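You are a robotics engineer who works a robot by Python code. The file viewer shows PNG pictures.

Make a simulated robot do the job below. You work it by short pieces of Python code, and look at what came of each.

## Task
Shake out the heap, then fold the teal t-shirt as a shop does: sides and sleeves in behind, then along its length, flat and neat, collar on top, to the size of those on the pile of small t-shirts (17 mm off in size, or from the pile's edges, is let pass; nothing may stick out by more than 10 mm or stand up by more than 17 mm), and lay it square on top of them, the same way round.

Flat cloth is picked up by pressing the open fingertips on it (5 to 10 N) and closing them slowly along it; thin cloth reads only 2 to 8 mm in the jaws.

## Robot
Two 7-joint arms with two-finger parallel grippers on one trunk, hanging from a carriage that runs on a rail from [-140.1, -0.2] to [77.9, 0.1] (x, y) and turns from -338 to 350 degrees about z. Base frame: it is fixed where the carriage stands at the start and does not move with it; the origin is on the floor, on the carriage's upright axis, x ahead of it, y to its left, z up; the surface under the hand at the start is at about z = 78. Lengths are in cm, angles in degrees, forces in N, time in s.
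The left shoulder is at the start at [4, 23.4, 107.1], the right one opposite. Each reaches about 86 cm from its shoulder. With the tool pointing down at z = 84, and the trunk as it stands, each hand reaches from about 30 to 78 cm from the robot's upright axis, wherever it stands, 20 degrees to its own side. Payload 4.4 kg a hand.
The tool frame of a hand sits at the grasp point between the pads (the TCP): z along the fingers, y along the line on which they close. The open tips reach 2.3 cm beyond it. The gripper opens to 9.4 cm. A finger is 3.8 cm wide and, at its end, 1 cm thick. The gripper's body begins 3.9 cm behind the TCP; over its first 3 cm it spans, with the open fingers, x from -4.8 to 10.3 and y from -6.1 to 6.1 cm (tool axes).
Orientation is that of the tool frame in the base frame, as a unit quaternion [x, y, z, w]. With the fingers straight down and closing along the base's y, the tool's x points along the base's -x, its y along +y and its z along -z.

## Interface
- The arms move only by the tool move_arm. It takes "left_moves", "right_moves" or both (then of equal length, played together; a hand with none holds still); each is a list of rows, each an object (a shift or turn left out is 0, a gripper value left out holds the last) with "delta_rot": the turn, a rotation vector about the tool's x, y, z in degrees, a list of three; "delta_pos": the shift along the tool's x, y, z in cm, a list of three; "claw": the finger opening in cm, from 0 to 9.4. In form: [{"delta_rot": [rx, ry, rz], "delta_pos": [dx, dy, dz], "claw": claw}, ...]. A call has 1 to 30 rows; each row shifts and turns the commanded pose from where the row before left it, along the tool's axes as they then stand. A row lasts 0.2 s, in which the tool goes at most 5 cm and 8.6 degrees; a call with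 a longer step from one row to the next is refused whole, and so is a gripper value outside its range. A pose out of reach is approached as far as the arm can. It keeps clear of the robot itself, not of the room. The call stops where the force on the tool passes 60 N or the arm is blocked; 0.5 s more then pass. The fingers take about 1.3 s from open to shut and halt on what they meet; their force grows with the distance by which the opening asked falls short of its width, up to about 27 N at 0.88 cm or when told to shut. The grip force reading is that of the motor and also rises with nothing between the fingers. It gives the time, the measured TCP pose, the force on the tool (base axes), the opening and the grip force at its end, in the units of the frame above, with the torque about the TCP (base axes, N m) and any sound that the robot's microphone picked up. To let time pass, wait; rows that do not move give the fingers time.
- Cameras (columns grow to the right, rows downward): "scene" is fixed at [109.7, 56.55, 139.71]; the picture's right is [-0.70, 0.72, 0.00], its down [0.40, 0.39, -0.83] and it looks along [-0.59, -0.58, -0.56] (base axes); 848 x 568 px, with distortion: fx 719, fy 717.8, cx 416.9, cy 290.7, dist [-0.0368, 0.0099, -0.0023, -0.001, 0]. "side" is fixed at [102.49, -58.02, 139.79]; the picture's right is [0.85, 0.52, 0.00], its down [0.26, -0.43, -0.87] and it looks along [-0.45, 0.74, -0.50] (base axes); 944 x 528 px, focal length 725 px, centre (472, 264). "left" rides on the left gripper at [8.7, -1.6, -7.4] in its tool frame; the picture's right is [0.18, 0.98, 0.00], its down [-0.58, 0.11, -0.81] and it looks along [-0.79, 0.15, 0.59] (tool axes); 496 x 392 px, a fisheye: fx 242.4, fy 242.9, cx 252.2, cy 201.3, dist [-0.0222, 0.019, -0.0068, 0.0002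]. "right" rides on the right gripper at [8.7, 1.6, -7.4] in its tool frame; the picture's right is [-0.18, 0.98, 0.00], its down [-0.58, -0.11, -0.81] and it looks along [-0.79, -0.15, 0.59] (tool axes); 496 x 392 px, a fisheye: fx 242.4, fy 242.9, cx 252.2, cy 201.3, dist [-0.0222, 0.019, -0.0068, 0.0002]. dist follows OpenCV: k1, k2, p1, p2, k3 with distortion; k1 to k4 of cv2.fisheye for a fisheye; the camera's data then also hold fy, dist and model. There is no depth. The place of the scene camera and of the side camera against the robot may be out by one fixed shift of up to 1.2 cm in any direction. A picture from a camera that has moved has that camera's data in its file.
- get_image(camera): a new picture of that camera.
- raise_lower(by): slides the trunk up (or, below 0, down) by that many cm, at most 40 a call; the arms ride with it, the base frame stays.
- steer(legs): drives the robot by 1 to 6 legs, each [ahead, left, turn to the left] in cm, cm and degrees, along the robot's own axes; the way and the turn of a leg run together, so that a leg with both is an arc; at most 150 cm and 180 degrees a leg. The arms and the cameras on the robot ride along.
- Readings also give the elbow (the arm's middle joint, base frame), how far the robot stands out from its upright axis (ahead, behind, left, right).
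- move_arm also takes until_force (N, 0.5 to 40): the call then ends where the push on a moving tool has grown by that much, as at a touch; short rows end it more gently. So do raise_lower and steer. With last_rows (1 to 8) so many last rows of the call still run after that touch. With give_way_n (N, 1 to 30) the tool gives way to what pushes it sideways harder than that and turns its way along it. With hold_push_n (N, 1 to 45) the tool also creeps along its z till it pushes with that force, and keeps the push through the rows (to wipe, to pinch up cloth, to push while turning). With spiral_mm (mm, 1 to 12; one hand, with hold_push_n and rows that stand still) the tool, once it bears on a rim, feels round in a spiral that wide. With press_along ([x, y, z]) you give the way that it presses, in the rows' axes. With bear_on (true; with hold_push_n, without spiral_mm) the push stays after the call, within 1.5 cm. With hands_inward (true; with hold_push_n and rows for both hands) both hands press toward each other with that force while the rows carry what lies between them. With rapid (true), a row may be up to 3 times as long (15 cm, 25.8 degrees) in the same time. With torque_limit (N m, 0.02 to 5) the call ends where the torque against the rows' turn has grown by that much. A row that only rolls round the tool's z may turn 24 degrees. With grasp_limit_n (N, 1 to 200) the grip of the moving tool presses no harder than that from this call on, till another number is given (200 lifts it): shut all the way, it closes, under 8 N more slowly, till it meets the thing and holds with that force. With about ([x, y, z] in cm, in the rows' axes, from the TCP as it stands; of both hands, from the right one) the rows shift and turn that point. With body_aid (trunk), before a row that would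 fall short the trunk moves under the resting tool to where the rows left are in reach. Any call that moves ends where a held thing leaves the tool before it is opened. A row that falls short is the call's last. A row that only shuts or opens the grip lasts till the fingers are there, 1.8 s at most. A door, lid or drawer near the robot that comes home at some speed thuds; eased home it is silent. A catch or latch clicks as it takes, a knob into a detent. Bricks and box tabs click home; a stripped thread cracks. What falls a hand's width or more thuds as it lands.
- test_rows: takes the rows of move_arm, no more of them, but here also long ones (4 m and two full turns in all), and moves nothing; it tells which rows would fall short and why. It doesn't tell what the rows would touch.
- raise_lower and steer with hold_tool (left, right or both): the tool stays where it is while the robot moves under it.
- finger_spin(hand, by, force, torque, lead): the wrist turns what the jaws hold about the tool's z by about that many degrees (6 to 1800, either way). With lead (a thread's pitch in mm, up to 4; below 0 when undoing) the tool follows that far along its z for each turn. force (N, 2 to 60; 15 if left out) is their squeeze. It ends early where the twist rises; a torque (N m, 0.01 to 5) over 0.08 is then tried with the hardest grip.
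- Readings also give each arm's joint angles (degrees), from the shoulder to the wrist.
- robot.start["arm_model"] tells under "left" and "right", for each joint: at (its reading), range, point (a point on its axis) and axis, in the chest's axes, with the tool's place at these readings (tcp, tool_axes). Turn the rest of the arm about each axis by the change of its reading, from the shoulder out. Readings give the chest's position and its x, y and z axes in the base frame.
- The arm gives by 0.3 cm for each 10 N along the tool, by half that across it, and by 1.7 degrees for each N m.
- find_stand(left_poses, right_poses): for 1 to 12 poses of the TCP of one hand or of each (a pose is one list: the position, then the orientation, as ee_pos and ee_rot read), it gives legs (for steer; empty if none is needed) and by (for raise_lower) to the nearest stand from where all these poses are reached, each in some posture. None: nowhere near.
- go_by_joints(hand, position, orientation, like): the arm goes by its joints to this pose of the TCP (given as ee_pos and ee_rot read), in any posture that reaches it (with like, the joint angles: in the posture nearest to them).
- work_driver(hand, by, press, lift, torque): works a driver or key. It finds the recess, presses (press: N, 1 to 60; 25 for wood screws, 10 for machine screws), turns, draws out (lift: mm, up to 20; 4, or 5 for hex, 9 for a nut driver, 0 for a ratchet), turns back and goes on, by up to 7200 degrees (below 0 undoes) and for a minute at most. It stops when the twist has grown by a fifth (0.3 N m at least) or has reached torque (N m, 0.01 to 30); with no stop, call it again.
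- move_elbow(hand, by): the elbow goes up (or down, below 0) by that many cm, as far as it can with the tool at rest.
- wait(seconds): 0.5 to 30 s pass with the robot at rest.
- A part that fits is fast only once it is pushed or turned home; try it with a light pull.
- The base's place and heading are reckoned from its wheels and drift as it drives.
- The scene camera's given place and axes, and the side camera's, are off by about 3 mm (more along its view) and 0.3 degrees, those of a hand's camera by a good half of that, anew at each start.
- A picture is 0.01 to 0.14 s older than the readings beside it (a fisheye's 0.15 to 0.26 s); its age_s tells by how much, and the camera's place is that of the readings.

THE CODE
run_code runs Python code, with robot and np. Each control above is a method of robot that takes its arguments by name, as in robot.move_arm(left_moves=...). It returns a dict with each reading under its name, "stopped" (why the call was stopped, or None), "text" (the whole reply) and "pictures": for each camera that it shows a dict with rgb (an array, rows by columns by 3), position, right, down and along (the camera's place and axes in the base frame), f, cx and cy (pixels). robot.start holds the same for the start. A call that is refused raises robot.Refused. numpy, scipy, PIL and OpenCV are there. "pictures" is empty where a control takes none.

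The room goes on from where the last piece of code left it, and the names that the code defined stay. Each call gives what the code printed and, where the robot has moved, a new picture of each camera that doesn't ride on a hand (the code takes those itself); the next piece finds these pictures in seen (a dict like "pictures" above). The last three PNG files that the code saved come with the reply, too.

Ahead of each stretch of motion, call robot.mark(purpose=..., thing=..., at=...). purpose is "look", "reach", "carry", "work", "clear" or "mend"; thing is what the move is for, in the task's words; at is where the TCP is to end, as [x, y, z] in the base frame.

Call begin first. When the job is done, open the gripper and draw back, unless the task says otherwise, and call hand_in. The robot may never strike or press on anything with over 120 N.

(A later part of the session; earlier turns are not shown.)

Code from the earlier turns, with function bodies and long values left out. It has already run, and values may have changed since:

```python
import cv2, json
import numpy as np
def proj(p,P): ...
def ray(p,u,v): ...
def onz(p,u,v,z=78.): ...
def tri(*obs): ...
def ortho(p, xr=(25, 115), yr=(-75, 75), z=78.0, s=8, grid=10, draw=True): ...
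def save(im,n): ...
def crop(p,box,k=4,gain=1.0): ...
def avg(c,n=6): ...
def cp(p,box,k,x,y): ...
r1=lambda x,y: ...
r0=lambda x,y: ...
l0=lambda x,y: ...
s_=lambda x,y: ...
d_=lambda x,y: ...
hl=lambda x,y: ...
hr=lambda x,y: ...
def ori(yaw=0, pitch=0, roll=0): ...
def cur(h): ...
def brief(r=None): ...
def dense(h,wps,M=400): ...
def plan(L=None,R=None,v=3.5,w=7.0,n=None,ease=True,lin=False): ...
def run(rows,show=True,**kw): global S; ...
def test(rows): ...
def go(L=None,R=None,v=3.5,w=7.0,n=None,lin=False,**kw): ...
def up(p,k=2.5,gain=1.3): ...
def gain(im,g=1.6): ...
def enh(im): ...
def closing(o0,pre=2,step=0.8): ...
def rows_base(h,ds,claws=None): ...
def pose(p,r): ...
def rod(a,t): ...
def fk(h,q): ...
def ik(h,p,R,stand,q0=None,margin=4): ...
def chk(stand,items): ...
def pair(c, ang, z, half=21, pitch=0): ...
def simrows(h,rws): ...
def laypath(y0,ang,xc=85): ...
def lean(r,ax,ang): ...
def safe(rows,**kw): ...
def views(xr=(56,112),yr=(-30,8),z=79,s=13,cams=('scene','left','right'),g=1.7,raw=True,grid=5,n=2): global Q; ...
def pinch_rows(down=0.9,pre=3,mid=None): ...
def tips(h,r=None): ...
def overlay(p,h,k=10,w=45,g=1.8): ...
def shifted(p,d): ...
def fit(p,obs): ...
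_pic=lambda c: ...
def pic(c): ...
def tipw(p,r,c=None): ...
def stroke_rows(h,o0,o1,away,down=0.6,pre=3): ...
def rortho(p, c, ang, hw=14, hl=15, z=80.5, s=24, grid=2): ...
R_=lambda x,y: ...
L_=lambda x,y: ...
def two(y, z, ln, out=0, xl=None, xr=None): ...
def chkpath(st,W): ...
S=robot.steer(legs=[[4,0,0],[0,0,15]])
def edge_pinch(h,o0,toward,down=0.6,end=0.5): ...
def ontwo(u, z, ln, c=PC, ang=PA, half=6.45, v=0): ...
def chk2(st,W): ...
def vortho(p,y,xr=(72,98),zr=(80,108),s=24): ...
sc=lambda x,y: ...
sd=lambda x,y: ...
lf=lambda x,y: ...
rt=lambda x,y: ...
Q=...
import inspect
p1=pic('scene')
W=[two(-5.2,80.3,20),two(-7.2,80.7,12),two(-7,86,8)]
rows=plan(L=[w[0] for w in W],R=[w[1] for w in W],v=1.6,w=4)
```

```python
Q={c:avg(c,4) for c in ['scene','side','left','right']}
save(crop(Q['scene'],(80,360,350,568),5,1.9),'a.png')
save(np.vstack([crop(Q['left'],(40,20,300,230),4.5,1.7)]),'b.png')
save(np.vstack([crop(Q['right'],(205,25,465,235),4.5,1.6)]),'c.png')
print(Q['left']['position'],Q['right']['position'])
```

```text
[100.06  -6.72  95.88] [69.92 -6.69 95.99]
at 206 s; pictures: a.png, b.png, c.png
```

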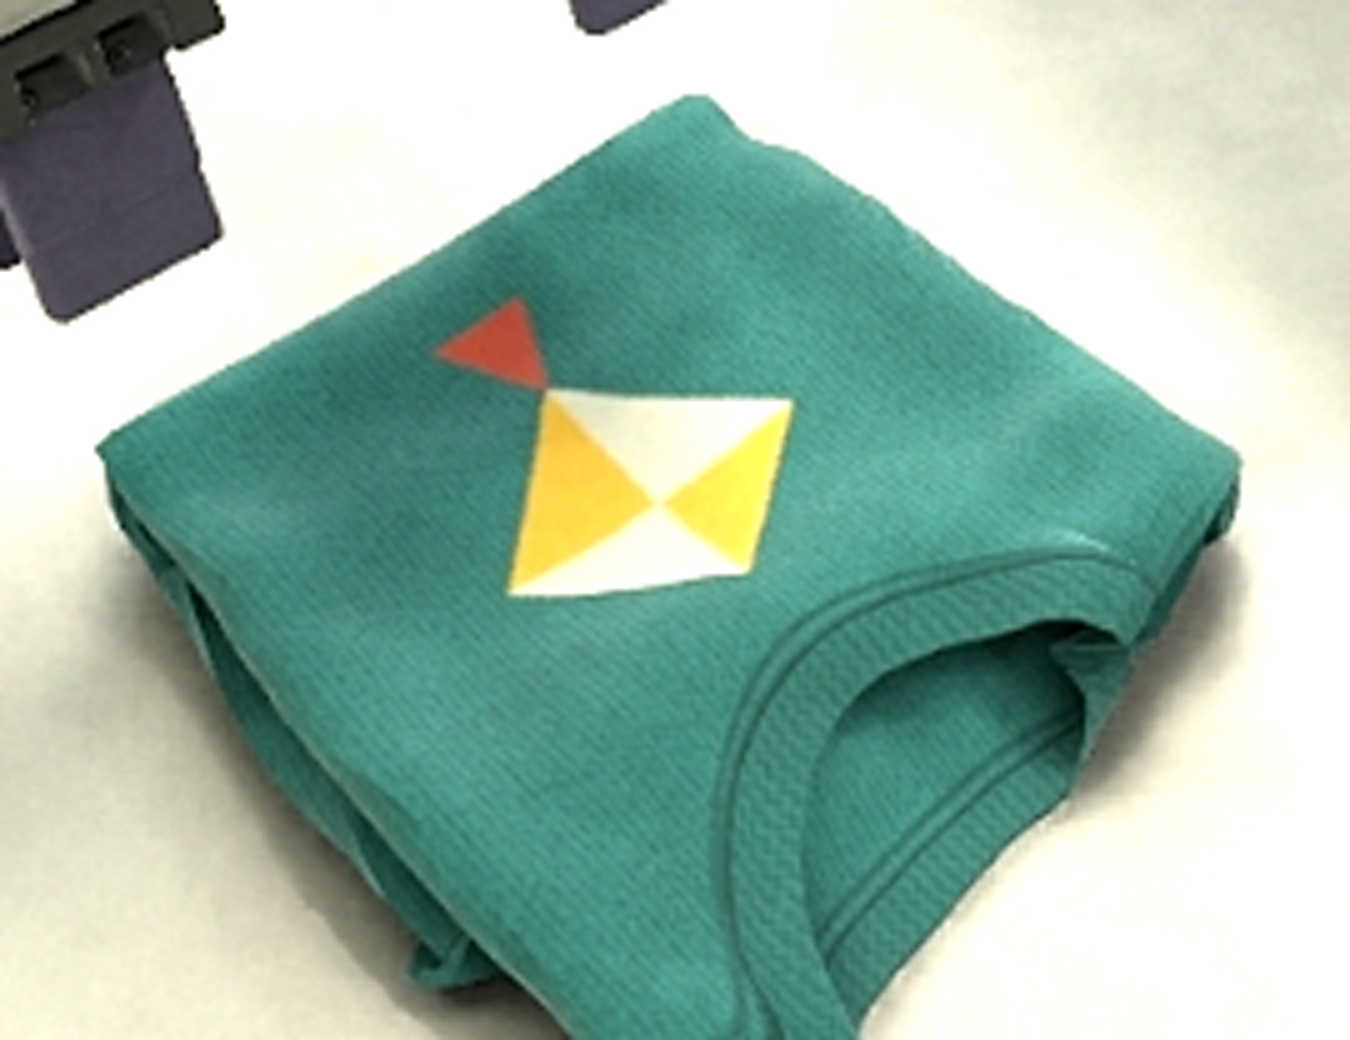

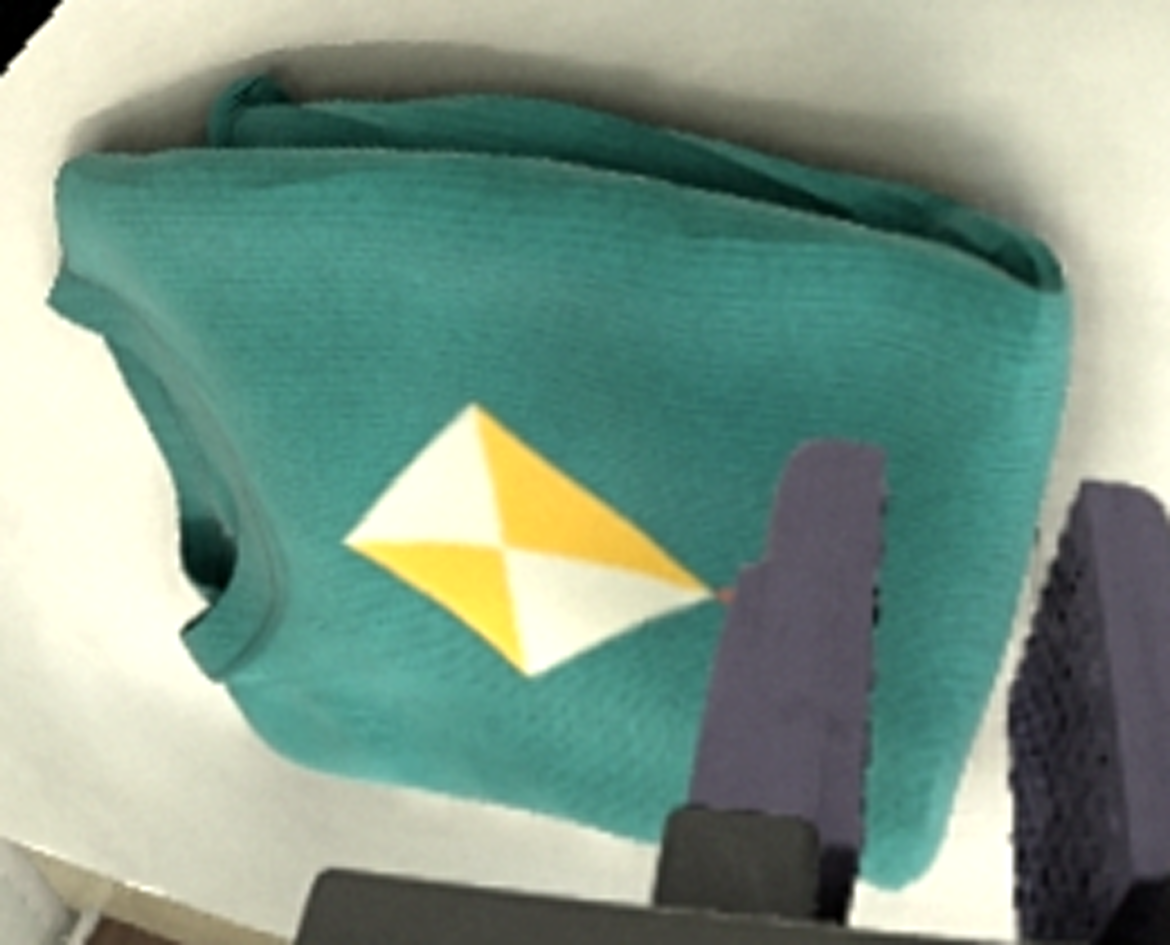

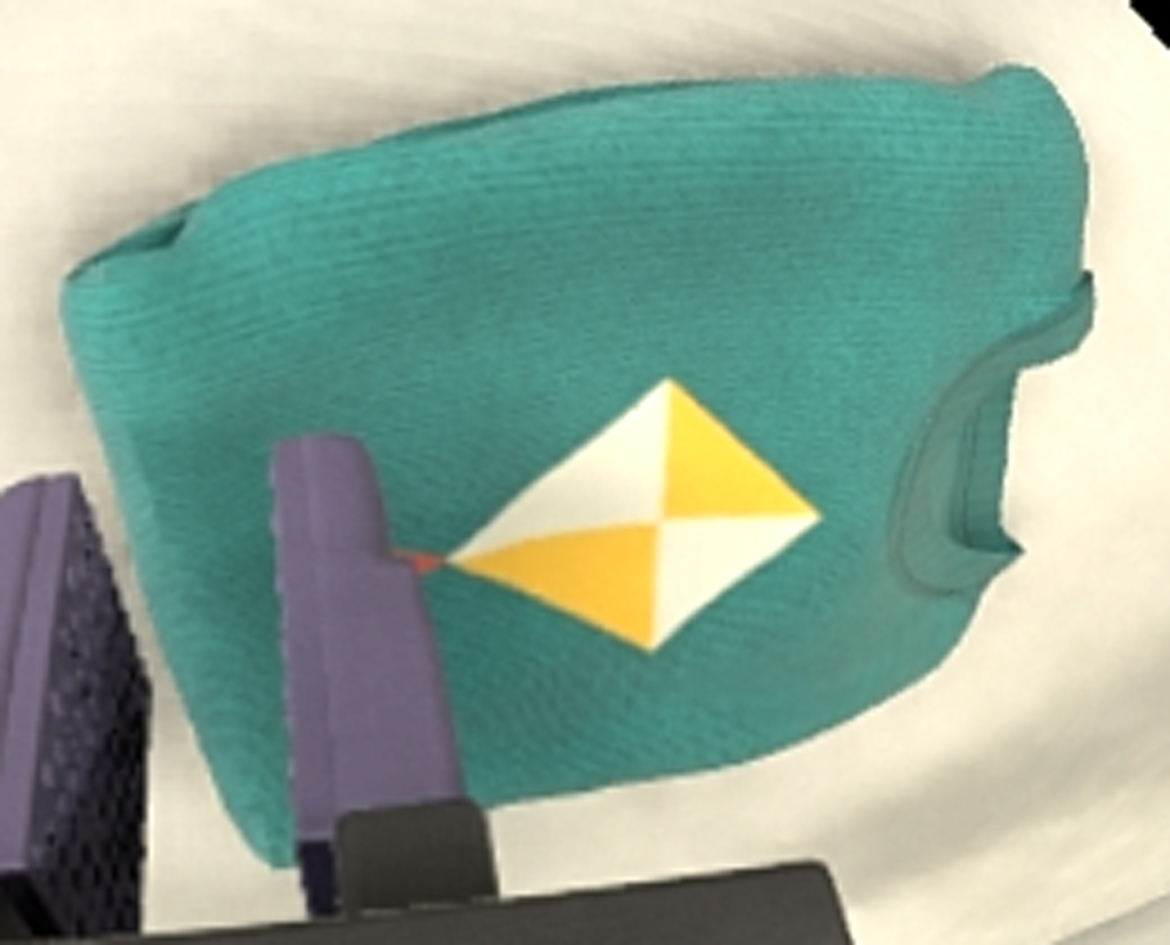

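```python
sc=lambda x,y:cp(Q['scene'],(80,360),5,x,y); lf=lambda x,y:cp(Q['left'],(40,20),4.5,x,y); rt=lambda x,y:cp(Q['right'],(205,25),4.5,x,y)
pts={'kite c':[sc(660,502),lf(503,548),rt(662,520)],
'kite top':[sc(750,572),lf(343,542),rt(822,517)],
'kite bot':[sc(547,390),lf(716,596),rt(445,562)],
'kite far':[sc(510,596),lf(474,403),rt(651,653)],
'kite near':[sc(793,400),lf(530,678),rt(669,378)],
'fold far':[sc(100,450),lf(1060,292),rt(275,865)],
'fold near':[sc(700,97),lf(900,888),rt(65,290)],
'near neck':[sc(1125,642),lf(182,633),rt(1088,345)],
'near neck out':[sc(1160,600),lf(218,680),rt(1090,272)],
'far neck':[lf(103,333),rt(1022,550)],
'far neck out':[lf(50,300),rt(975,595)],
'near sh':[sc(1240,462),lf(290,760),rt(1030,70)],
'far sh':[lf(65,162),rt(935,668)],
'hemcorner':[sc(412,972),lf(262,76)]}
for k,v in pts.items(): print(k,tri(*v))
save(np.hstack([gain(ortho(Q[c],xr=(70,100),yr=(-10,22),z=80.2,s=22,grid=2),1.7) for c in ('left','right')]),'a.png')
```

```text
kite c (array([84.78,  2.5 , 79.88]), [0.13, 0.05, 0.15])
kite top (array([84.83,  6.24, 80.6 ]), [0.15, 0.06, 0.18])
kite bot (array([84.68, -2.36, 79.91]), [0.17, 0.08, 0.2])
kite far (array([88.63,  2.62, 80.09]), [0.19, 0.08, 0.23])
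kite near (array([81.02,  2.19, 80.1 ]), [0.13, 0.05, 0.15])
fold far (array([93.02, -7.36, 80.48]), [0.21, 0.1, 0.15])
fold near (array([76.8 , -7.78, 80.64]), [0.16, 0.29, 0.39])
near neck (array([80.52, 13.22, 80.58]), [0.44, 0.23, 0.48])
near neck out (array([78.87, 12.68, 80.41]), [0.37, 0.4, 0.31])
far neck (array([88.58, 14.54, 79.12]), [0.45, 0.45])
far neck out (array([90.28, 14.04, 79.65]), [0.46, 0.46])
near sh (array([74.98, 10.89, 79.87]), [0.05, 0.5, 0.52])
far sh (array([93.39, 13.48, 79.2 ]), [0.05, 0.05])
hemcorner (array([94.54,  8.33, 78.16]), [0.04, 0.04])
at 206 s; pictures: a.png
```

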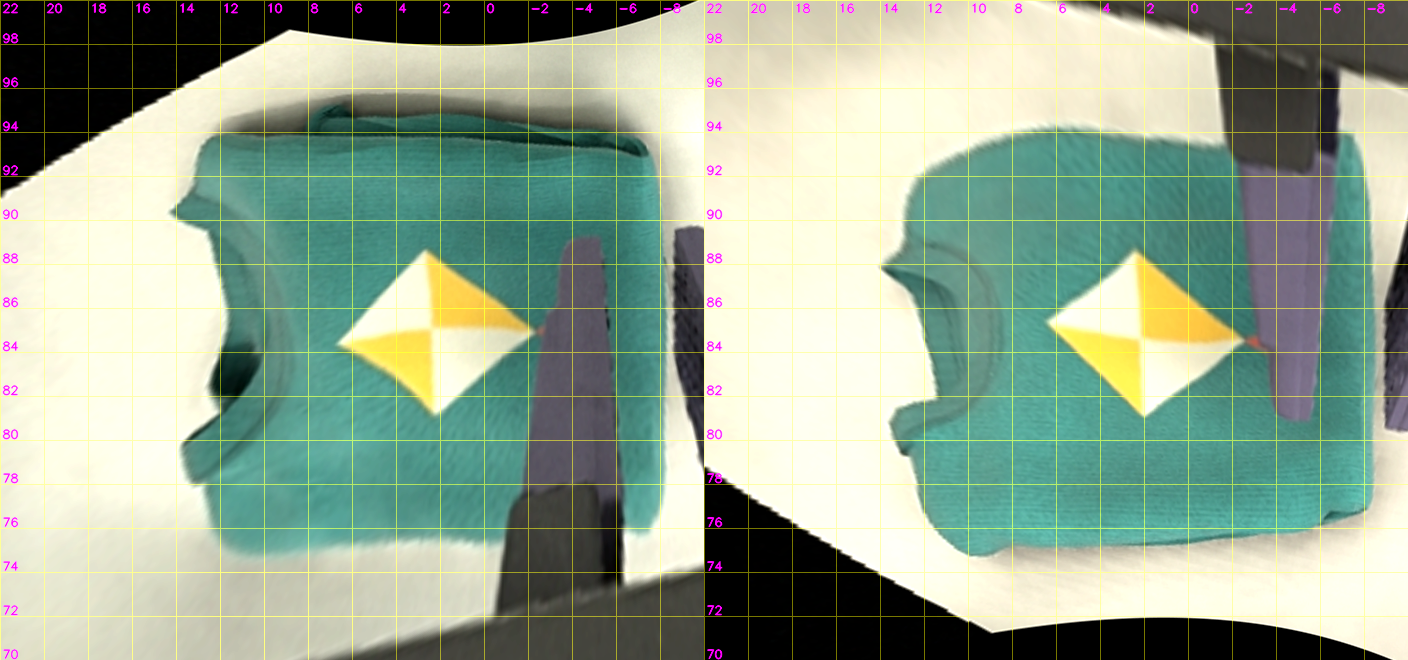

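```python
robot.mark(purpose='reach',thing='teal t-shirt',at=[85,-6.9,82.3])
L=two(-6.7,80.0,9)[0]+(4.0,); R=two(-7.12,80.0,9)[1]+(4.0,)
L0=two(-6.8,83.0,9)[0]+(4.0,); R0_=two(-7.12,83.0,9)[1]+(4.0,)
rows=plan(L=[L0,L],R=[R0_,R],v=1.3,w=4)
print(len(rows['left_moves']))
safe(rows)
views(xr=(70,100),yr=(-12,22),z=80.2,s=20,cams=('scene','left'),grid=2)
```

```text
7
t 207.3 stopped: None
  left [91.47, -7.0, 82.23] ypr [-1.8e+02  1.0e-01 -8.8e+00] F [-0.4, -1.6, 2.8] open 3.99 g 0.0 elb [76.1, 18.7, 104.5]
  right [78.53, -7.48, 82.27] ypr [-0.1  0.3  8.8] F [1.4, 0.2, 1.0] open 4.02 g 0.0 elb [83.8, -39.6, 110.9]
at 207 s; pictures: scene, side, b.png, a.png
```

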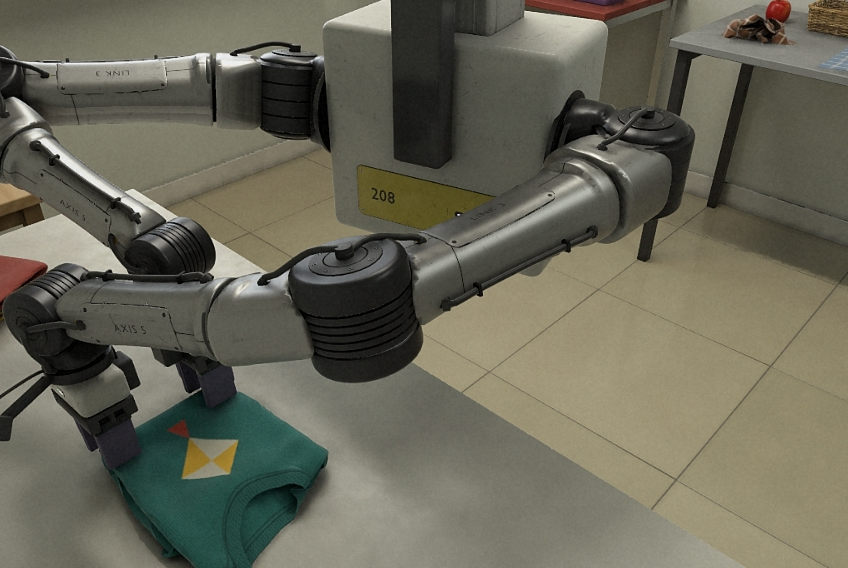

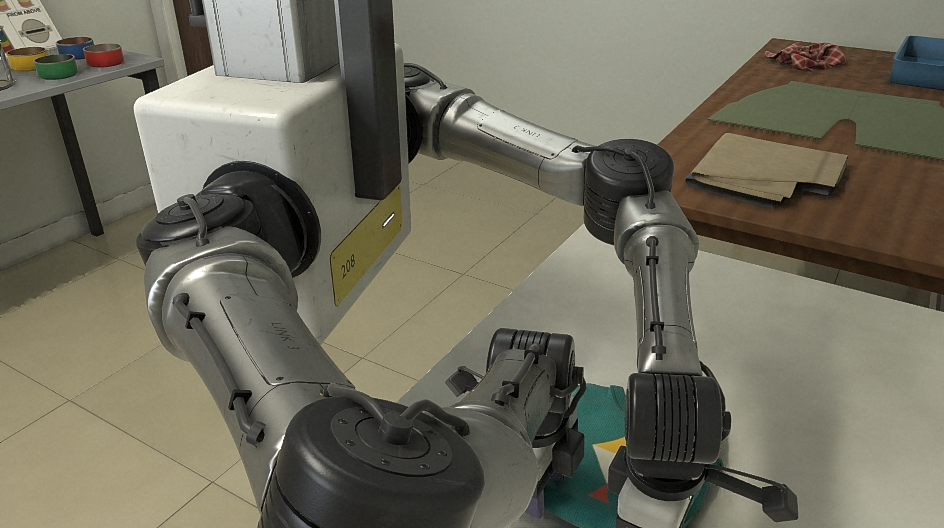

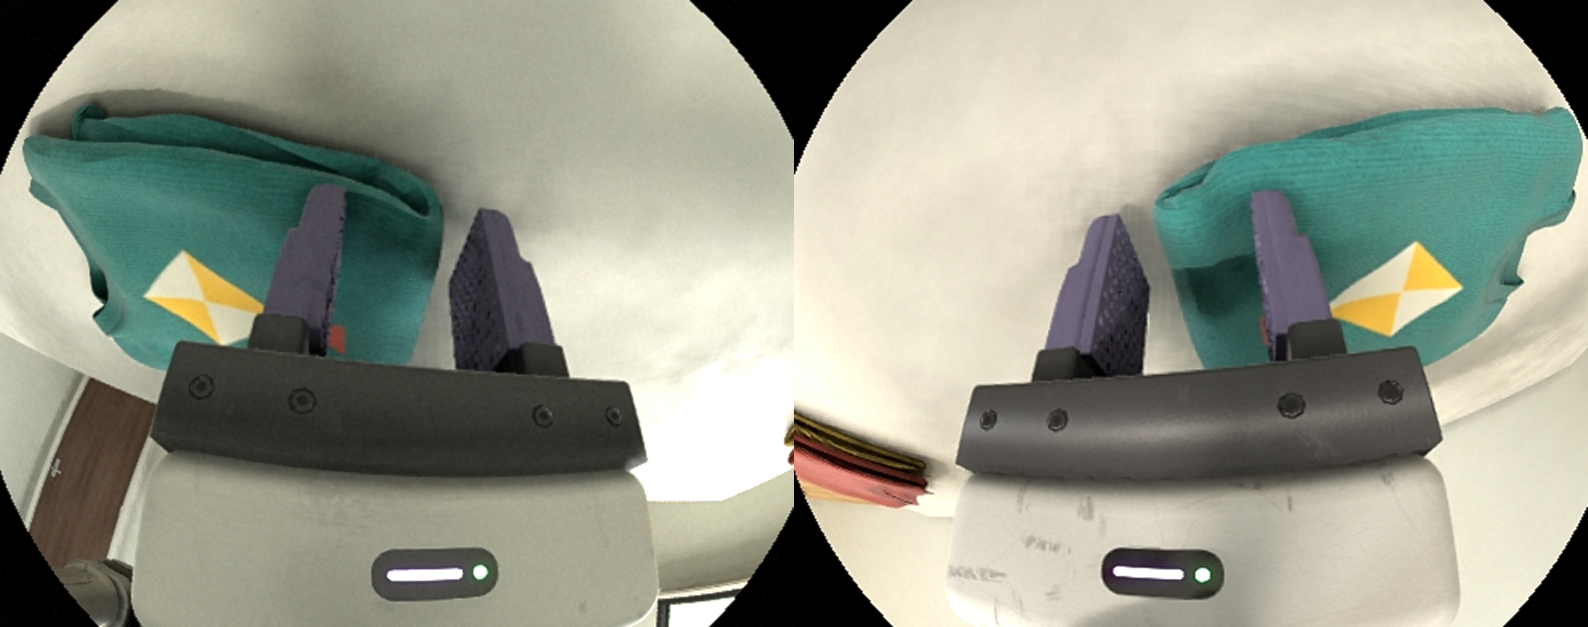

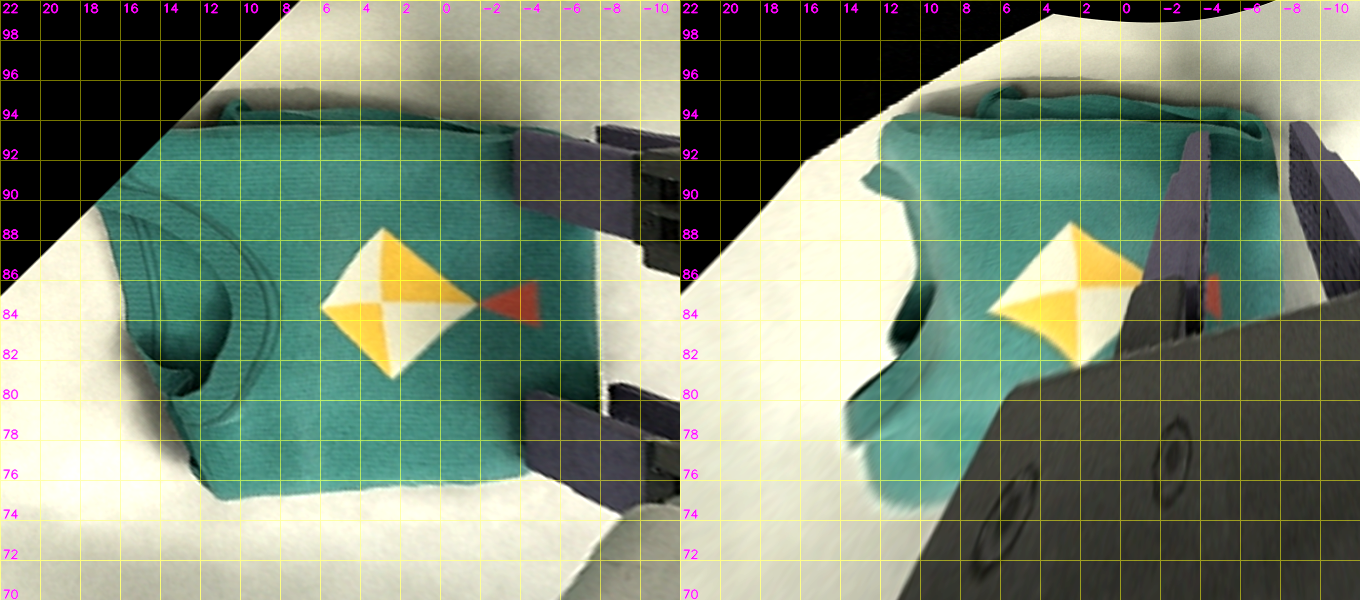

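```python
robot.mark(purpose='work',thing='teal t-shirt',at=[85,-5.4,81.1])
rows={'left_moves':edge_pinch('left',4.0,[0,1,0],1.05,end=0.9),'right_moves':edge_pinch('right',4.0,[0,1,0],1.05,end=0.9)}
print(rows['left_moves'])
run(rows,hold_push_n=6)
views(xr=(70,100),yr=(-12,22),z=80.2,s=20,cams=('scene','left'),grid=2)
```

```text
[{'delta_pos': [0, 0, 0.525]}, {'delta_pos': [0, 0, 0.525]}, {}, {}, {}, {'delta_pos': [0.0, -0.45, 0.0], 'claw': 0.0}, {'delta_pos': [0.0, -0.72, 0.0]}, {'delta_pos': [0.0, -0.38, 0.0]}, {}, {}, {}]
t 209.7 stopped: None
  left [91.51, -5.4, 81.59] ypr [-1.8e+02  1.0e-01 -8.7e+00] F [-0.8, -2.1, 5.0] open 0.75 g 26.8 elb [76.2, 20.4, 104.2]
  right [78.53, -5.79, 81.31] ypr [-0.1  0.4  8.8] F [0.9, -1.6, 4.7] open 0.81 g 27.3 elb [85.0, -37.6, 110.1]
at 211 s; pictures: scene, side, b.png, a.png
```

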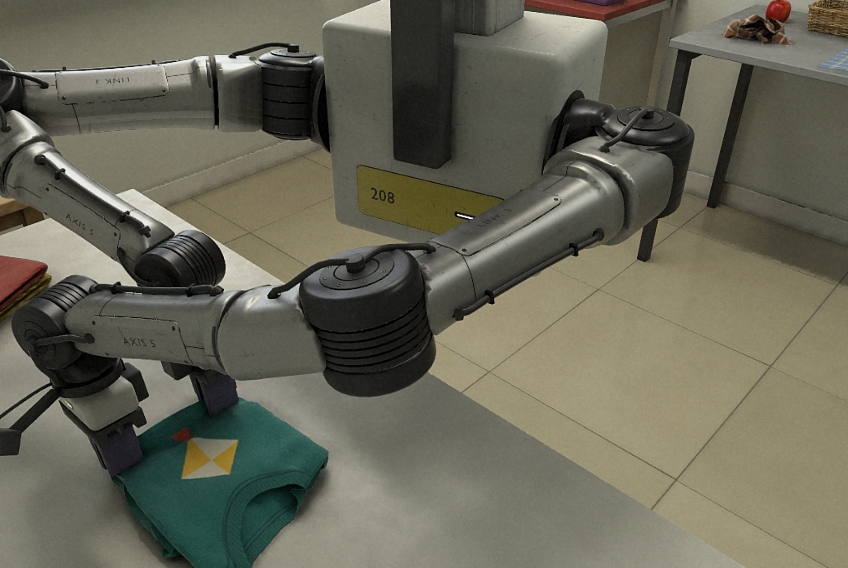

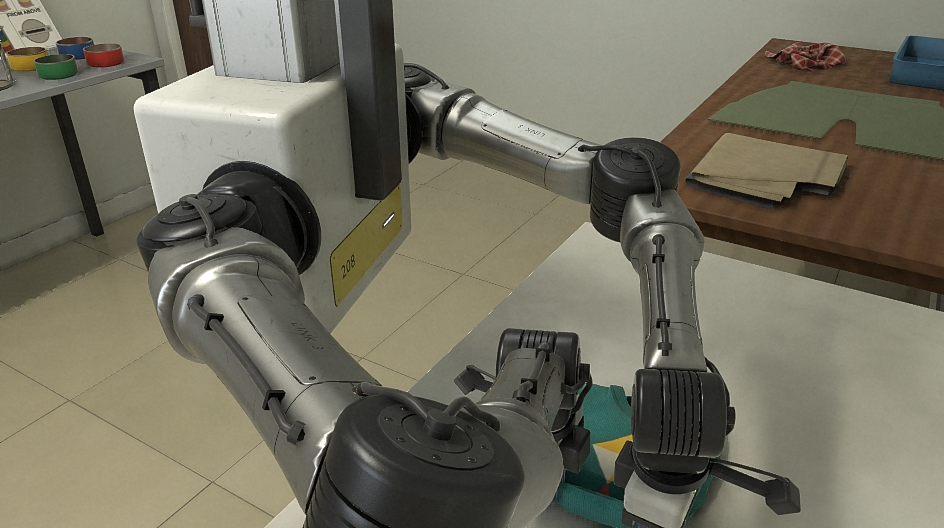

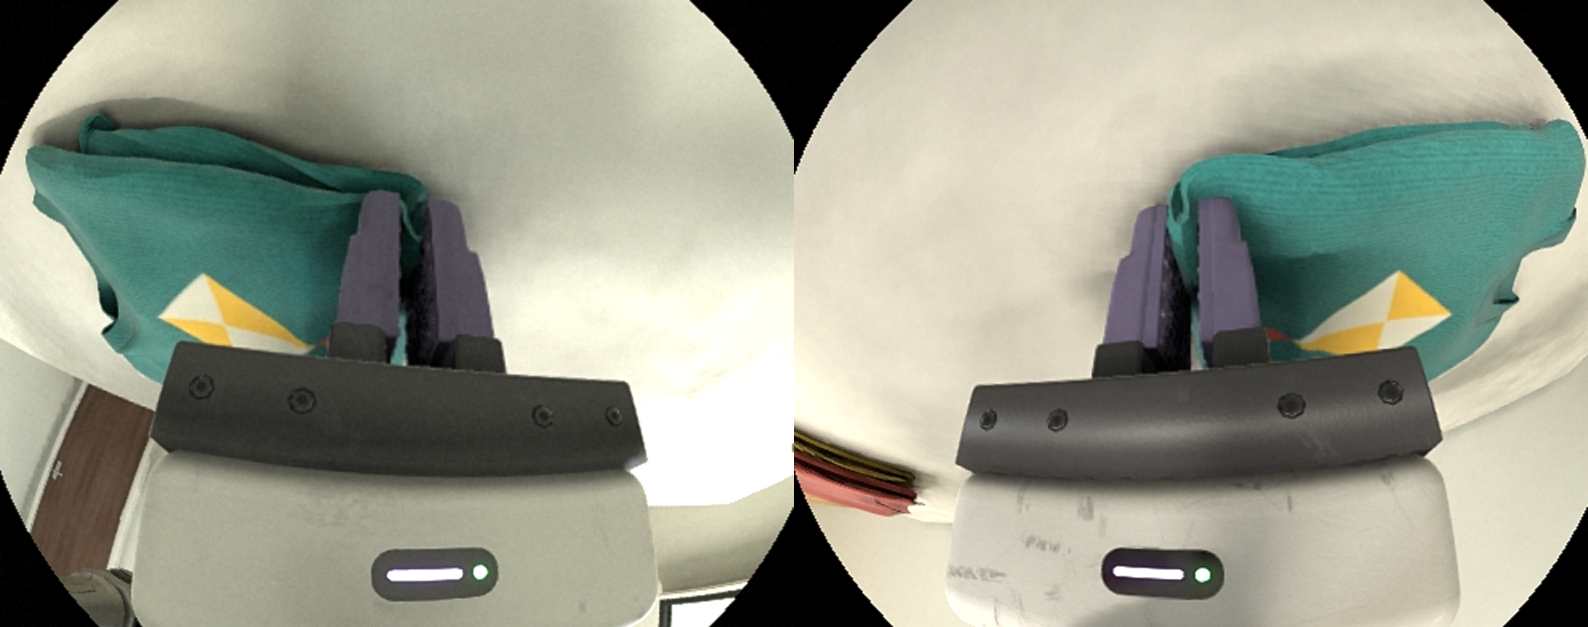

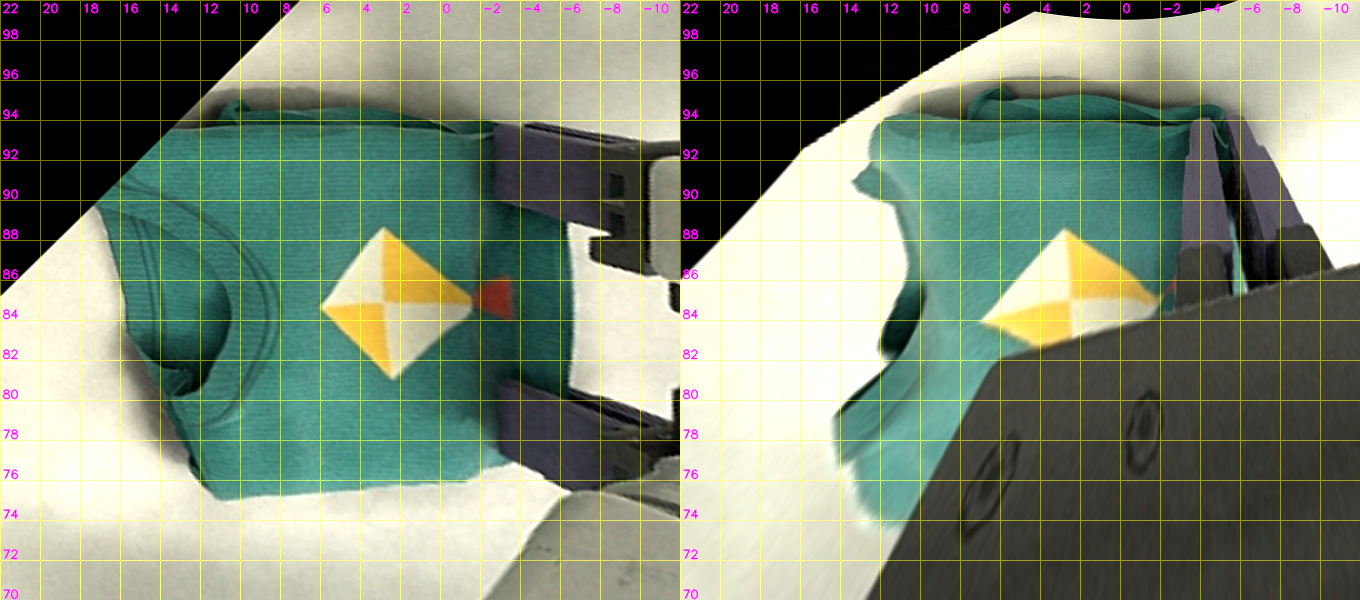

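```python
PATH=[(17.5,103.5,10),(14.5,98.4,24),(9.3,96.3,32),(3.8,93.9,34),(-2.7,88.7,32),(-8.7,82.5,28)]
Wp=[ontwo(*p) for p in PATH]+[ontwo(-12.5,83,15),ontwo(-12.5,88,8)]
for x in (58,64,70,76):
    for hd in (-55,-62,-69,-76,-83):
        o,ex,ez=chk2((x,hd,107),Wp)
        print(x,hd,o,ex,ez)
```

```text
58 -55 [[0.0, 0.0, 0.5, 1.9, 4.1, 6.7, 6.5, 5.2], [0.0, 0.0, 0.0, 0.0, 0.0, 0.0, 0.0, 0.0]] 111 122
58 -62 [[0.0, 0.0, 0.0, 0.0, 1.7, 5.2, 4.9, 3.0], [2.7, 0.0, 0.0, 0.0, 0.0, 0.0, 0.0, 0.0]] 111 122
58 -69 [[0.0, 0.0, 0.0, 0.0, 0.0, 1.4, 1.1, 0.0], [7.2, 0.8, 0.0, 0.0, 0.0, 0.0, 0.0, 0.0]] 112 122
58 -76 [[0.0, 0.0, 0.0, 0.0, 0.0, 0.0, 0.0, 0.0], [11.2, 5.4, 0.0, 0.0, 0.0, 0.0, 0.0, 0.0]] 114 122
58 -83 [[0.0, 0.0, 0.0, 0.0, 0.0, 0.0, 0.0, 0.0], [16.1, 10.0, 4.3, 0.0, 0.0, 0.0, 0.0, 0.0]] 115 122
64 -55 [[0.0, 0.0, 0.0, 1.5, 4.5, 7.6, 7.4, 5.9], [0.0, 0.0, 0.0, 0.0, 0.0, 0.0, 0.0, 0.0]] 111 122
64 -62 [[0.0, 0.0, 0.0, 0.0, 1.3, 4.2, 3.9, 2.5], [0.0, 0.0, 0.0, 0.0, 0.0, 0.0, 0.0, 0.0]] 113 122
64 -69 [[0.0, 0.0, 0.0, 0.0, 0.0, 1.6, 1.3, 0.8], [1.3, 0.0, 0.0, 0.0, 0.0, 0.0, 0.0, 0.0]] 116 122
64 -76 [[0.0, 0.0, 0.0, 0.0, 0.0, 0.0, 0.0, 0.0], [5.8, 0.0, 0.0, 0.0, 0.0, 0.0, 0.0, 0.0]] 117 122
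64 -83 [[0.0, 0.0, 0.0, 0.0, 0.0, 0.0, 0.0, 0.0], [10.7, 4.4, 0.0, 0.0, 0.0, 0.0, 0.0, 0.0]] 119 122
70 -55 [[0.0, 0.0, 0.0, 2.0, 5.7, 9.4, 9.1, 7.4], [0.0, 0.0, 0.0, 0.0, 0.0, 0.0, 0.0, 0.0]] 115 122
70 -62 [[0.0, 0.0, 0.0, 0.0, 2.0, 5.4, 5.2, 3.6], [0.0, 0.0, 0.0, 0.0, 0.0, 0.0, 0.0, 0.0]] 117 122
70 -69 [[0.0, 0.0, 0.0, 0.0, 0.0, 2.2, 1.9, 0.4], [0.0, 0.0, 0.0, 0.0, 0.0, 0.0, 0.0, 0.0]] 120 122
70 -76 [[0.0, 0.0, 0.0, 0.0, 0.0, 0.0, 0.0, 0.0], [0.0, 0.0, 0.0, 0.0, 0.0, 0.0, 0.0, 0.0]] 122 122
70 -83 [[0.0, 0.0, 0.0, 0.0, 0.0, 0.0, 0.0, 0.0], [4.7, 0.0, 0.0, 0.0, 0.0, 0.0, 0.0, 0.0]] 124 122
76 -55 [[0.0, 0.0, 0.0, 3.4, 7.8, 11.8, 11.5, 9.9], [0.0, 0.0, 0.0, 0.0, 0.0, 0.0, 0.0, 0.0]] 118 123
76 -62 [[0.0, 0.0, 0.0, 0.0, 3.6, 7.6, 7.3, 5.5], [0.0, 0.0, 0.0, 0.0, 0.0, 0.0, 0.0, 0.0]] 122 123
76 -69 [[0.0, 0.0, 0.0, 0.0, 0.2, 3.8, 3.5, 1.8], [0.0, 0.0, 0.0, 0.0, 0.0, 0.0, 0.0, 0.0]] 124 122
76 -76 [[0.0, 0.0, 0.0, 0.0, 0.0, 0.7, 0.4, 0.0], [0.0, 0.0, 0.0, 0.0, 0.0, 0.0, 0.0, 0.0]] 126 122
76 -83 [[0.0, 0.0, 0.0, 0.0, 0.0, 0.0, 0.0, 0.0], [0.0, 0.0, 0.0, 0.0, 0.0, 0.0, 0.0, 0.0]] 128 122
at 211 s; pictures: none, as the robot has not moved
```

```python
PATH=[(16,102.5,14),(14,98.4,24),(9.3,96.3,32),(3.8,93.9,34),(-2.7,88.7,32),(-8.7,82.5,28)]
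Wp=[ontwo(*p) for p in PATH]+[ontwo(-12.5,83,15),ontwo(-12.5,88,8)]
for z in (107,112,117):
  for x in (64,67,70):
    for hd in (-72,-75,-78):
        o,ex,ez=chk2((x,hd,z),Wp)
        print(z,x,hd,o,ex,ez)
```

```text
107 64 -72 [[0.0, 0.0, 0.0, 0.0, 0.0, 0.3, 0.1, 1.6], [0.9, 0.0, 0.0, 0.0, 0.0, 0.0, 0.0, 0.0]] 115 120
107 64 -75 [[0.0, 0.0, 0.0, 0.0, 0.0, 0.0, 0.0, 0.0], [3.0, 0.0, 0.0, 0.0, 0.0, 0.0, 0.0, 0.0]] 116 120
107 64 -78 [[0.0, 0.0, 0.0, 0.0, 0.0, 0.0, 0.0, 0.0], [5.1, 0.4, 0.0, 0.0, 0.0, 0.0, 0.0, 0.0]] 117 120
107 67 -72 [[0.0, 0.0, 0.0, 0.0, 0.0, 0.6, 0.3, 1.1], [0.0, 0.0, 0.0, 0.0, 0.0, 0.0, 0.0, 0.0]] 117 120
107 67 -75 [[0.0, 0.0, 0.0, 0.0, 0.0, 0.0, 0.0, 0.0], [0.0, 0.0, 0.0, 0.0, 0.0, 0.0, 0.0, 0.0]] 118 120
107 67 -78 [[0.0, 0.0, 0.0, 0.0, 0.0, 0.0, 0.0, 0.0], [1.7, 0.0, 0.0, 0.0, 0.0, 0.0, 0.0, 0.0]] 119 120
107 70 -72 [[0.0, 0.0, 0.0, 0.0, 0.0, 0.9, 0.7, 0.0], [0.0, 0.0, 0.0, 0.0, 0.0, 0.0, 0.0, 0.0]] 120 120
107 70 -75 [[0.0, 0.0, 0.0, 0.0, 0.0, 0.0, 0.0, 0.0], [0.0, 0.0, 0.0, 0.0, 0.0, 0.0, 0.0, 0.0]] 121 120
107 70 -78 [[0.0, 0.0, 0.0, 0.0, 0.0, 0.0, 0.0, 0.0], [0.0, 0.0, 0.0, 0.0, 0.0, 0.0, 0.0, 0.0]] 121 120
112 64 -72 [[0.0, 0.0, 0.0, 0.0, 0.0, 1.1, 0.6, 0.0], [0.5, 0.0, 0.0, 0.0, 0.0, 0.0, 0.0, 0.0]] 116 120
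112 64 -75 [[0.0, 0.0, 0.0, 0.0, 0.0, 0.0, 0.0, 0.0], [2.7, 0.0, 0.0, 0.0, 0.0, 0.0, 0.0, 0.0]] 117 121
112 64 -78 [[0.0, 0.0, 0.0, 0.0, 0.0, 0.0, 0.0, 0.0], [4.6, 0.2, 0.0, 0.0, 0.0, 0.0, 0.0, 0.0]] 117 120
112 67 -72 [[0.0, 0.0, 0.0, 0.0, 0.0, 1.4, 0.9, 0.8], [0.0, 0.0, 0.0, 0.0, 0.0, 0.0, 0.0, 0.0]] 118 121
112 67 -75 [[0.0, 0.0, 0.0, 0.0, 0.0, 0.2, 0.1, 1.8], [0.0, 0.0, 0.0, 0.0, 0.0, 0.0, 0.0, 0.0]] 119 120
112 67 -78 [[0.0, 0.0, 0.0, 0.0, 0.0, 0.0, 0.0, 0.0], [1.4, 0.0, 0.0, 0.0, 0.0, 0.0, 0.0, 0.0]] 120 120
112 70 -72 [[0.0, 0.0, 0.0, 0.0, 0.0, 1.8, 1.3, 3.1], [0.0, 0.0, 0.0, 0.0, 0.0, 0.0, 0.0, 0.0]] 120 121
112 70 -75 [[0.0, 0.0, 0.0, 0.0, 0.0, 0.5, 0.2, 1.5], [0.0, 0.0, 0.0, 0.0, 0.0, 0.0, 0.0, 0.0]] 121 121
112 70 -78 [[0.0, 0.0, 0.0, 0.0, 0.0, 0.0, 0.0, 0.0], [0.0, 0.0, 0.0, 0.0, 0.0, 0.0, 0.0, 0.0]] 122 121
117 64 -72 [[0.0, 0.0, 0.0, 0.0, 0.0, 2.2, 1.7, 0.4], [0.3, 0.0, 0.0, 0.0, 0.0, 0.0, 0.0, 0.0]] 116 122
117 64 -75 [[0.0, 0.0, 0.0, 0.0, 0.0, 1.0, 0.4, 0.0], [2.4, 0.0, 0.0, 0.0, 0.0, 0.0, 0.0, 0.0]] 117 122
117 64 -78 [[0.0, 0.0, 0.0, 0.0, 0.0, 0.0, 0.0, 0.0], [4.7, 0.2, 0.0, 0.0, 0.0, 0.0, 0.0, 0.0]] 118 122
117 67 -72 [[0.0, 0.0, 0.0, 0.0, 0.0, 2.5, 2.0, 0.3], [0.0, 0.0, 0.0, 0.0, 0.0, 0.0, 0.0, 0.0]] 118 122
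117 67 -75 [[0.0, 0.0, 0.0, 0.0, 0.0, 1.9, 0.7, 0.0], [0.0, 0.0, 0.0, 0.0, 0.0, 0.0, 0.0, 0.0]] 119 122
117 67 -78 [[0.0, 0.0, 0.0, 0.0, 0.0, 0.1, 0.0, 0.0], [1.2, 0.0, 0.0, 0.0, 0.0, 0.0, 0.0, 0.0]] 120 122
117 70 -72 [[0.0, 0.0, 0.0, 0.0, 0.0, 3.5, 2.7, 2.8], [0.0, 0.0, 0.0, 0.0, 0.0, 0.0, 0.0, 0.0]] 121 123
117 70 -75 [[0.0, 0.0, 0.0, 0.0, 0.0, 2.1, 1.8, 0.0], [0.0, 0.0, 0.0, 0.0, 0.0, 0.0, 0.0, 0.0]] 121 123
117 70 -78 [[0.0, 0.0, 0.0, 0.0, 0.0, 0.5, 0.0, 2.9], [0.0, 0.0, 0.0, 0.0, 0.0, 0.0, 0.0, 0.0]] 122 122
at 211 s; pictures: none, as the robot has not moved
```

```python
robot.mark(purpose='carry',thing='teal t-shirt',at=[85,6,106.8])
W=[two(-3.5,85,8),two(1.5,96,3),two(6,104.5,0)]
rows=plan(L=[w[0] for w in W],R=[w[1] for w in W],v=2.4,w=4)
print(len(rows['left_moves']))
safe(rows)
Q={c:avg(c,2) for c in ['scene','side','left','right']}
save(np.hstack([vortho(Q['scene'],6.6),vortho(Q['side'],5.2)]),'a.png')
save(np.hstack([up(Q['left'],1.6,1.5),up(Q['right'],1.6,1.5)]),'b.png')
```

```text
14
t 214.7 stopped: None
  left [91.32, 6.01, 106.62] ypr [ 1.798e+02  1.000e-01 -3.000e-01] F [-0.7, -1.1, -1.1] open 0.72 g 27.3 elb [74.1, 33.1, 116.8]
  right [78.53, 6.05, 106.64] ypr [ 0.3 -0.5  0.2] F [1.0, -0.2, -1.0] open 0.78 g 26.5 elb [83.4, -26.2, 125.9]
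at 216 s; pictures: scene, side, a.png, b.png
```

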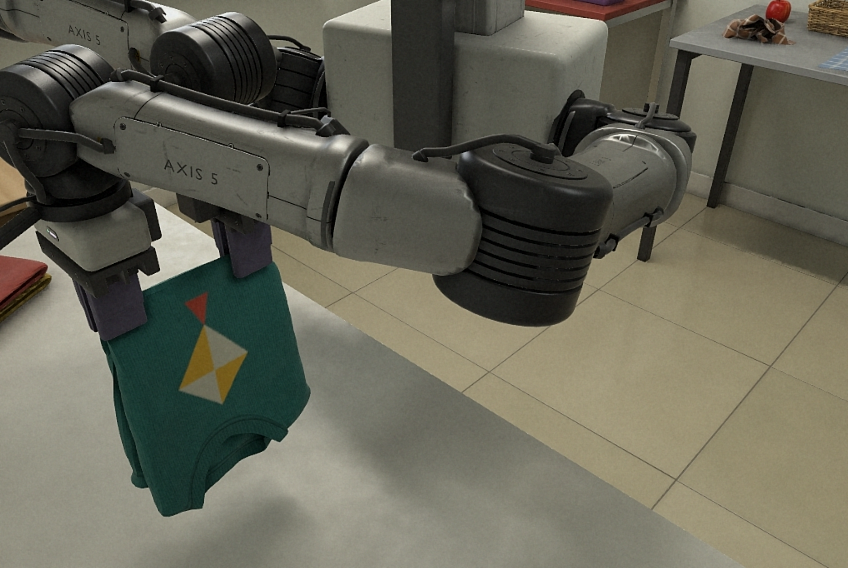

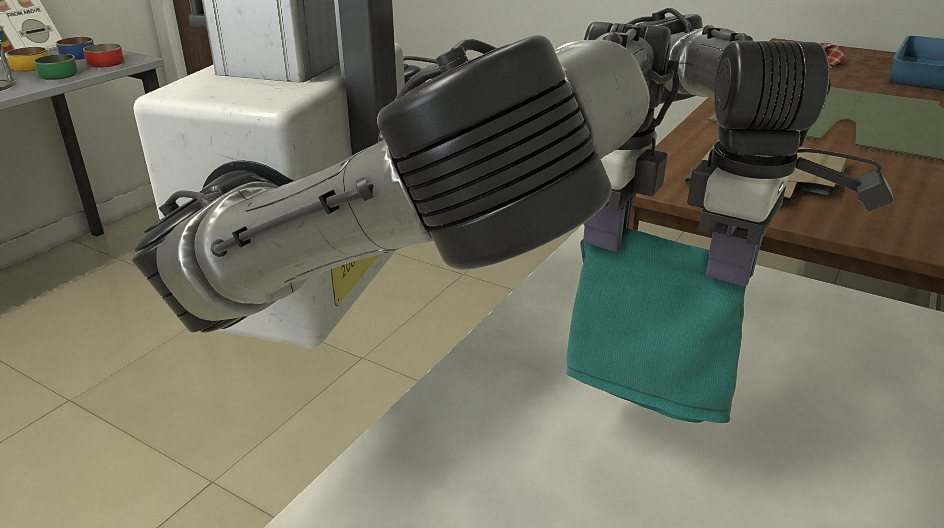

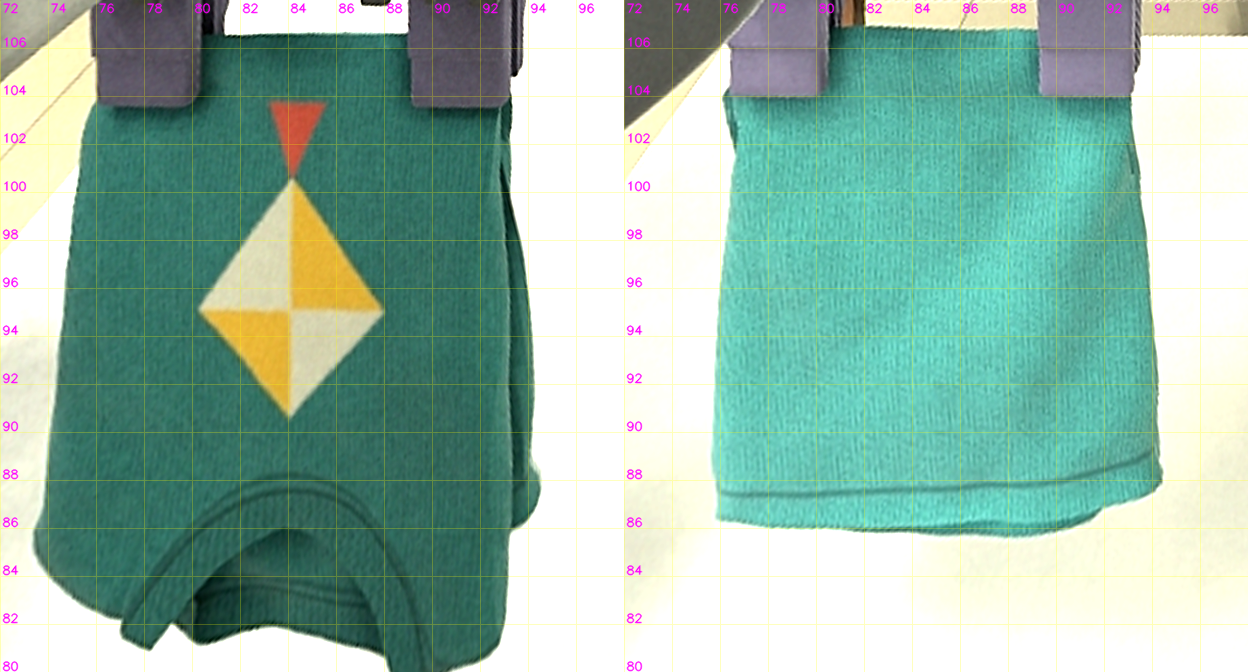

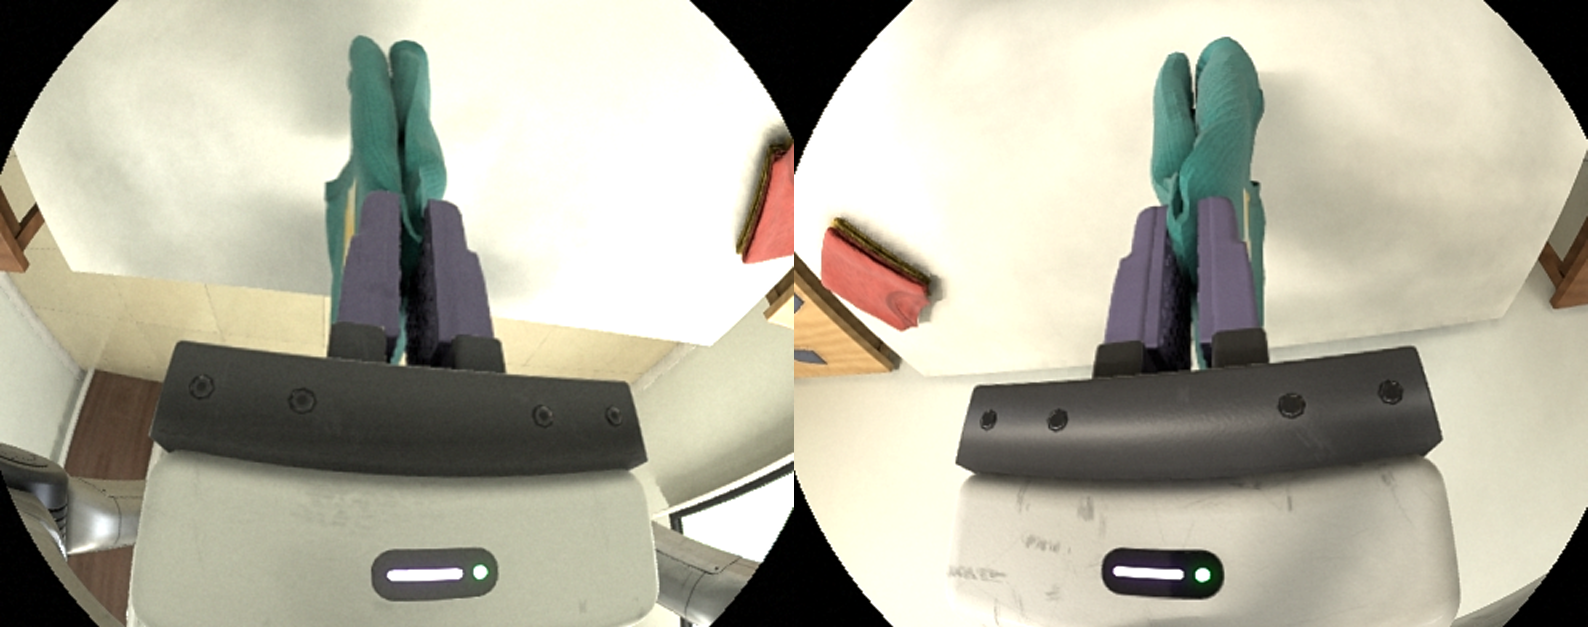

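```python
save(crop(Q['scene'],(90,240,330,530),4,2.2),'a.png')
save(np.hstack([crop(Q['left'],(190,10,300,220),5,1.7),crop(Q['right'],(205,10,315,220),5,1.6)]),'b.png')
for y in (8.0,9.0):
    print(y,[ (k,np.round((lambda o,d:o+d*(y-o[1])/d[1])(np.array(Q['scene']['position']),ray(Q['scene'],u,v)),1)) for k,(u,v) in {'nearneck':(282,441),'farneck':(201,508),'nearsh':(310,396),'farsh':(166,516),'kitetop':(222,404)}.items()])
```

```text
Traceback (most recent call last):
  File "code93", line 4, in <module>
    print(y,[ (k,np.round((lambda o,d:o+d*(y-o[1])/d[1])(np.array(Q['scene']['position']),ray(Q['scene'],u,v)),1)) for k,(u,v) in {'nearneck':(282,441),'farneck':(201,508),'nearsh':(310,396),'farsh':(166,516),'kitetop':(222,404)}.items()])
                          ~~~~~~~~~~~~~~~~~~~~~~~~~~~~~~^^^^^^^^^^^^^^^^^^^^^^^^^^^^^^^^^^^^^^^^^^^^^^^^^^^^^^
  File "code93", line 4, in <lambda>
    print(y,[ (k,np.round((lambda o,d:o+d*(y-o[1])/d[1])(np.array(Q['scene']['position']),ray(Q['scene'],u,v)),1)) for k,(u,v) in {'nearneck':(282,441),'farneck':(201,508),'nearsh':(310,396),'farsh':(166,516),'kitetop':(222,404)}.items()])
                                        ~^^~~~~~~~
TypeError: can't multiply sequence by non-int of type 'numpy.float64'
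at 216 s; pictures: a.png, b.png
```

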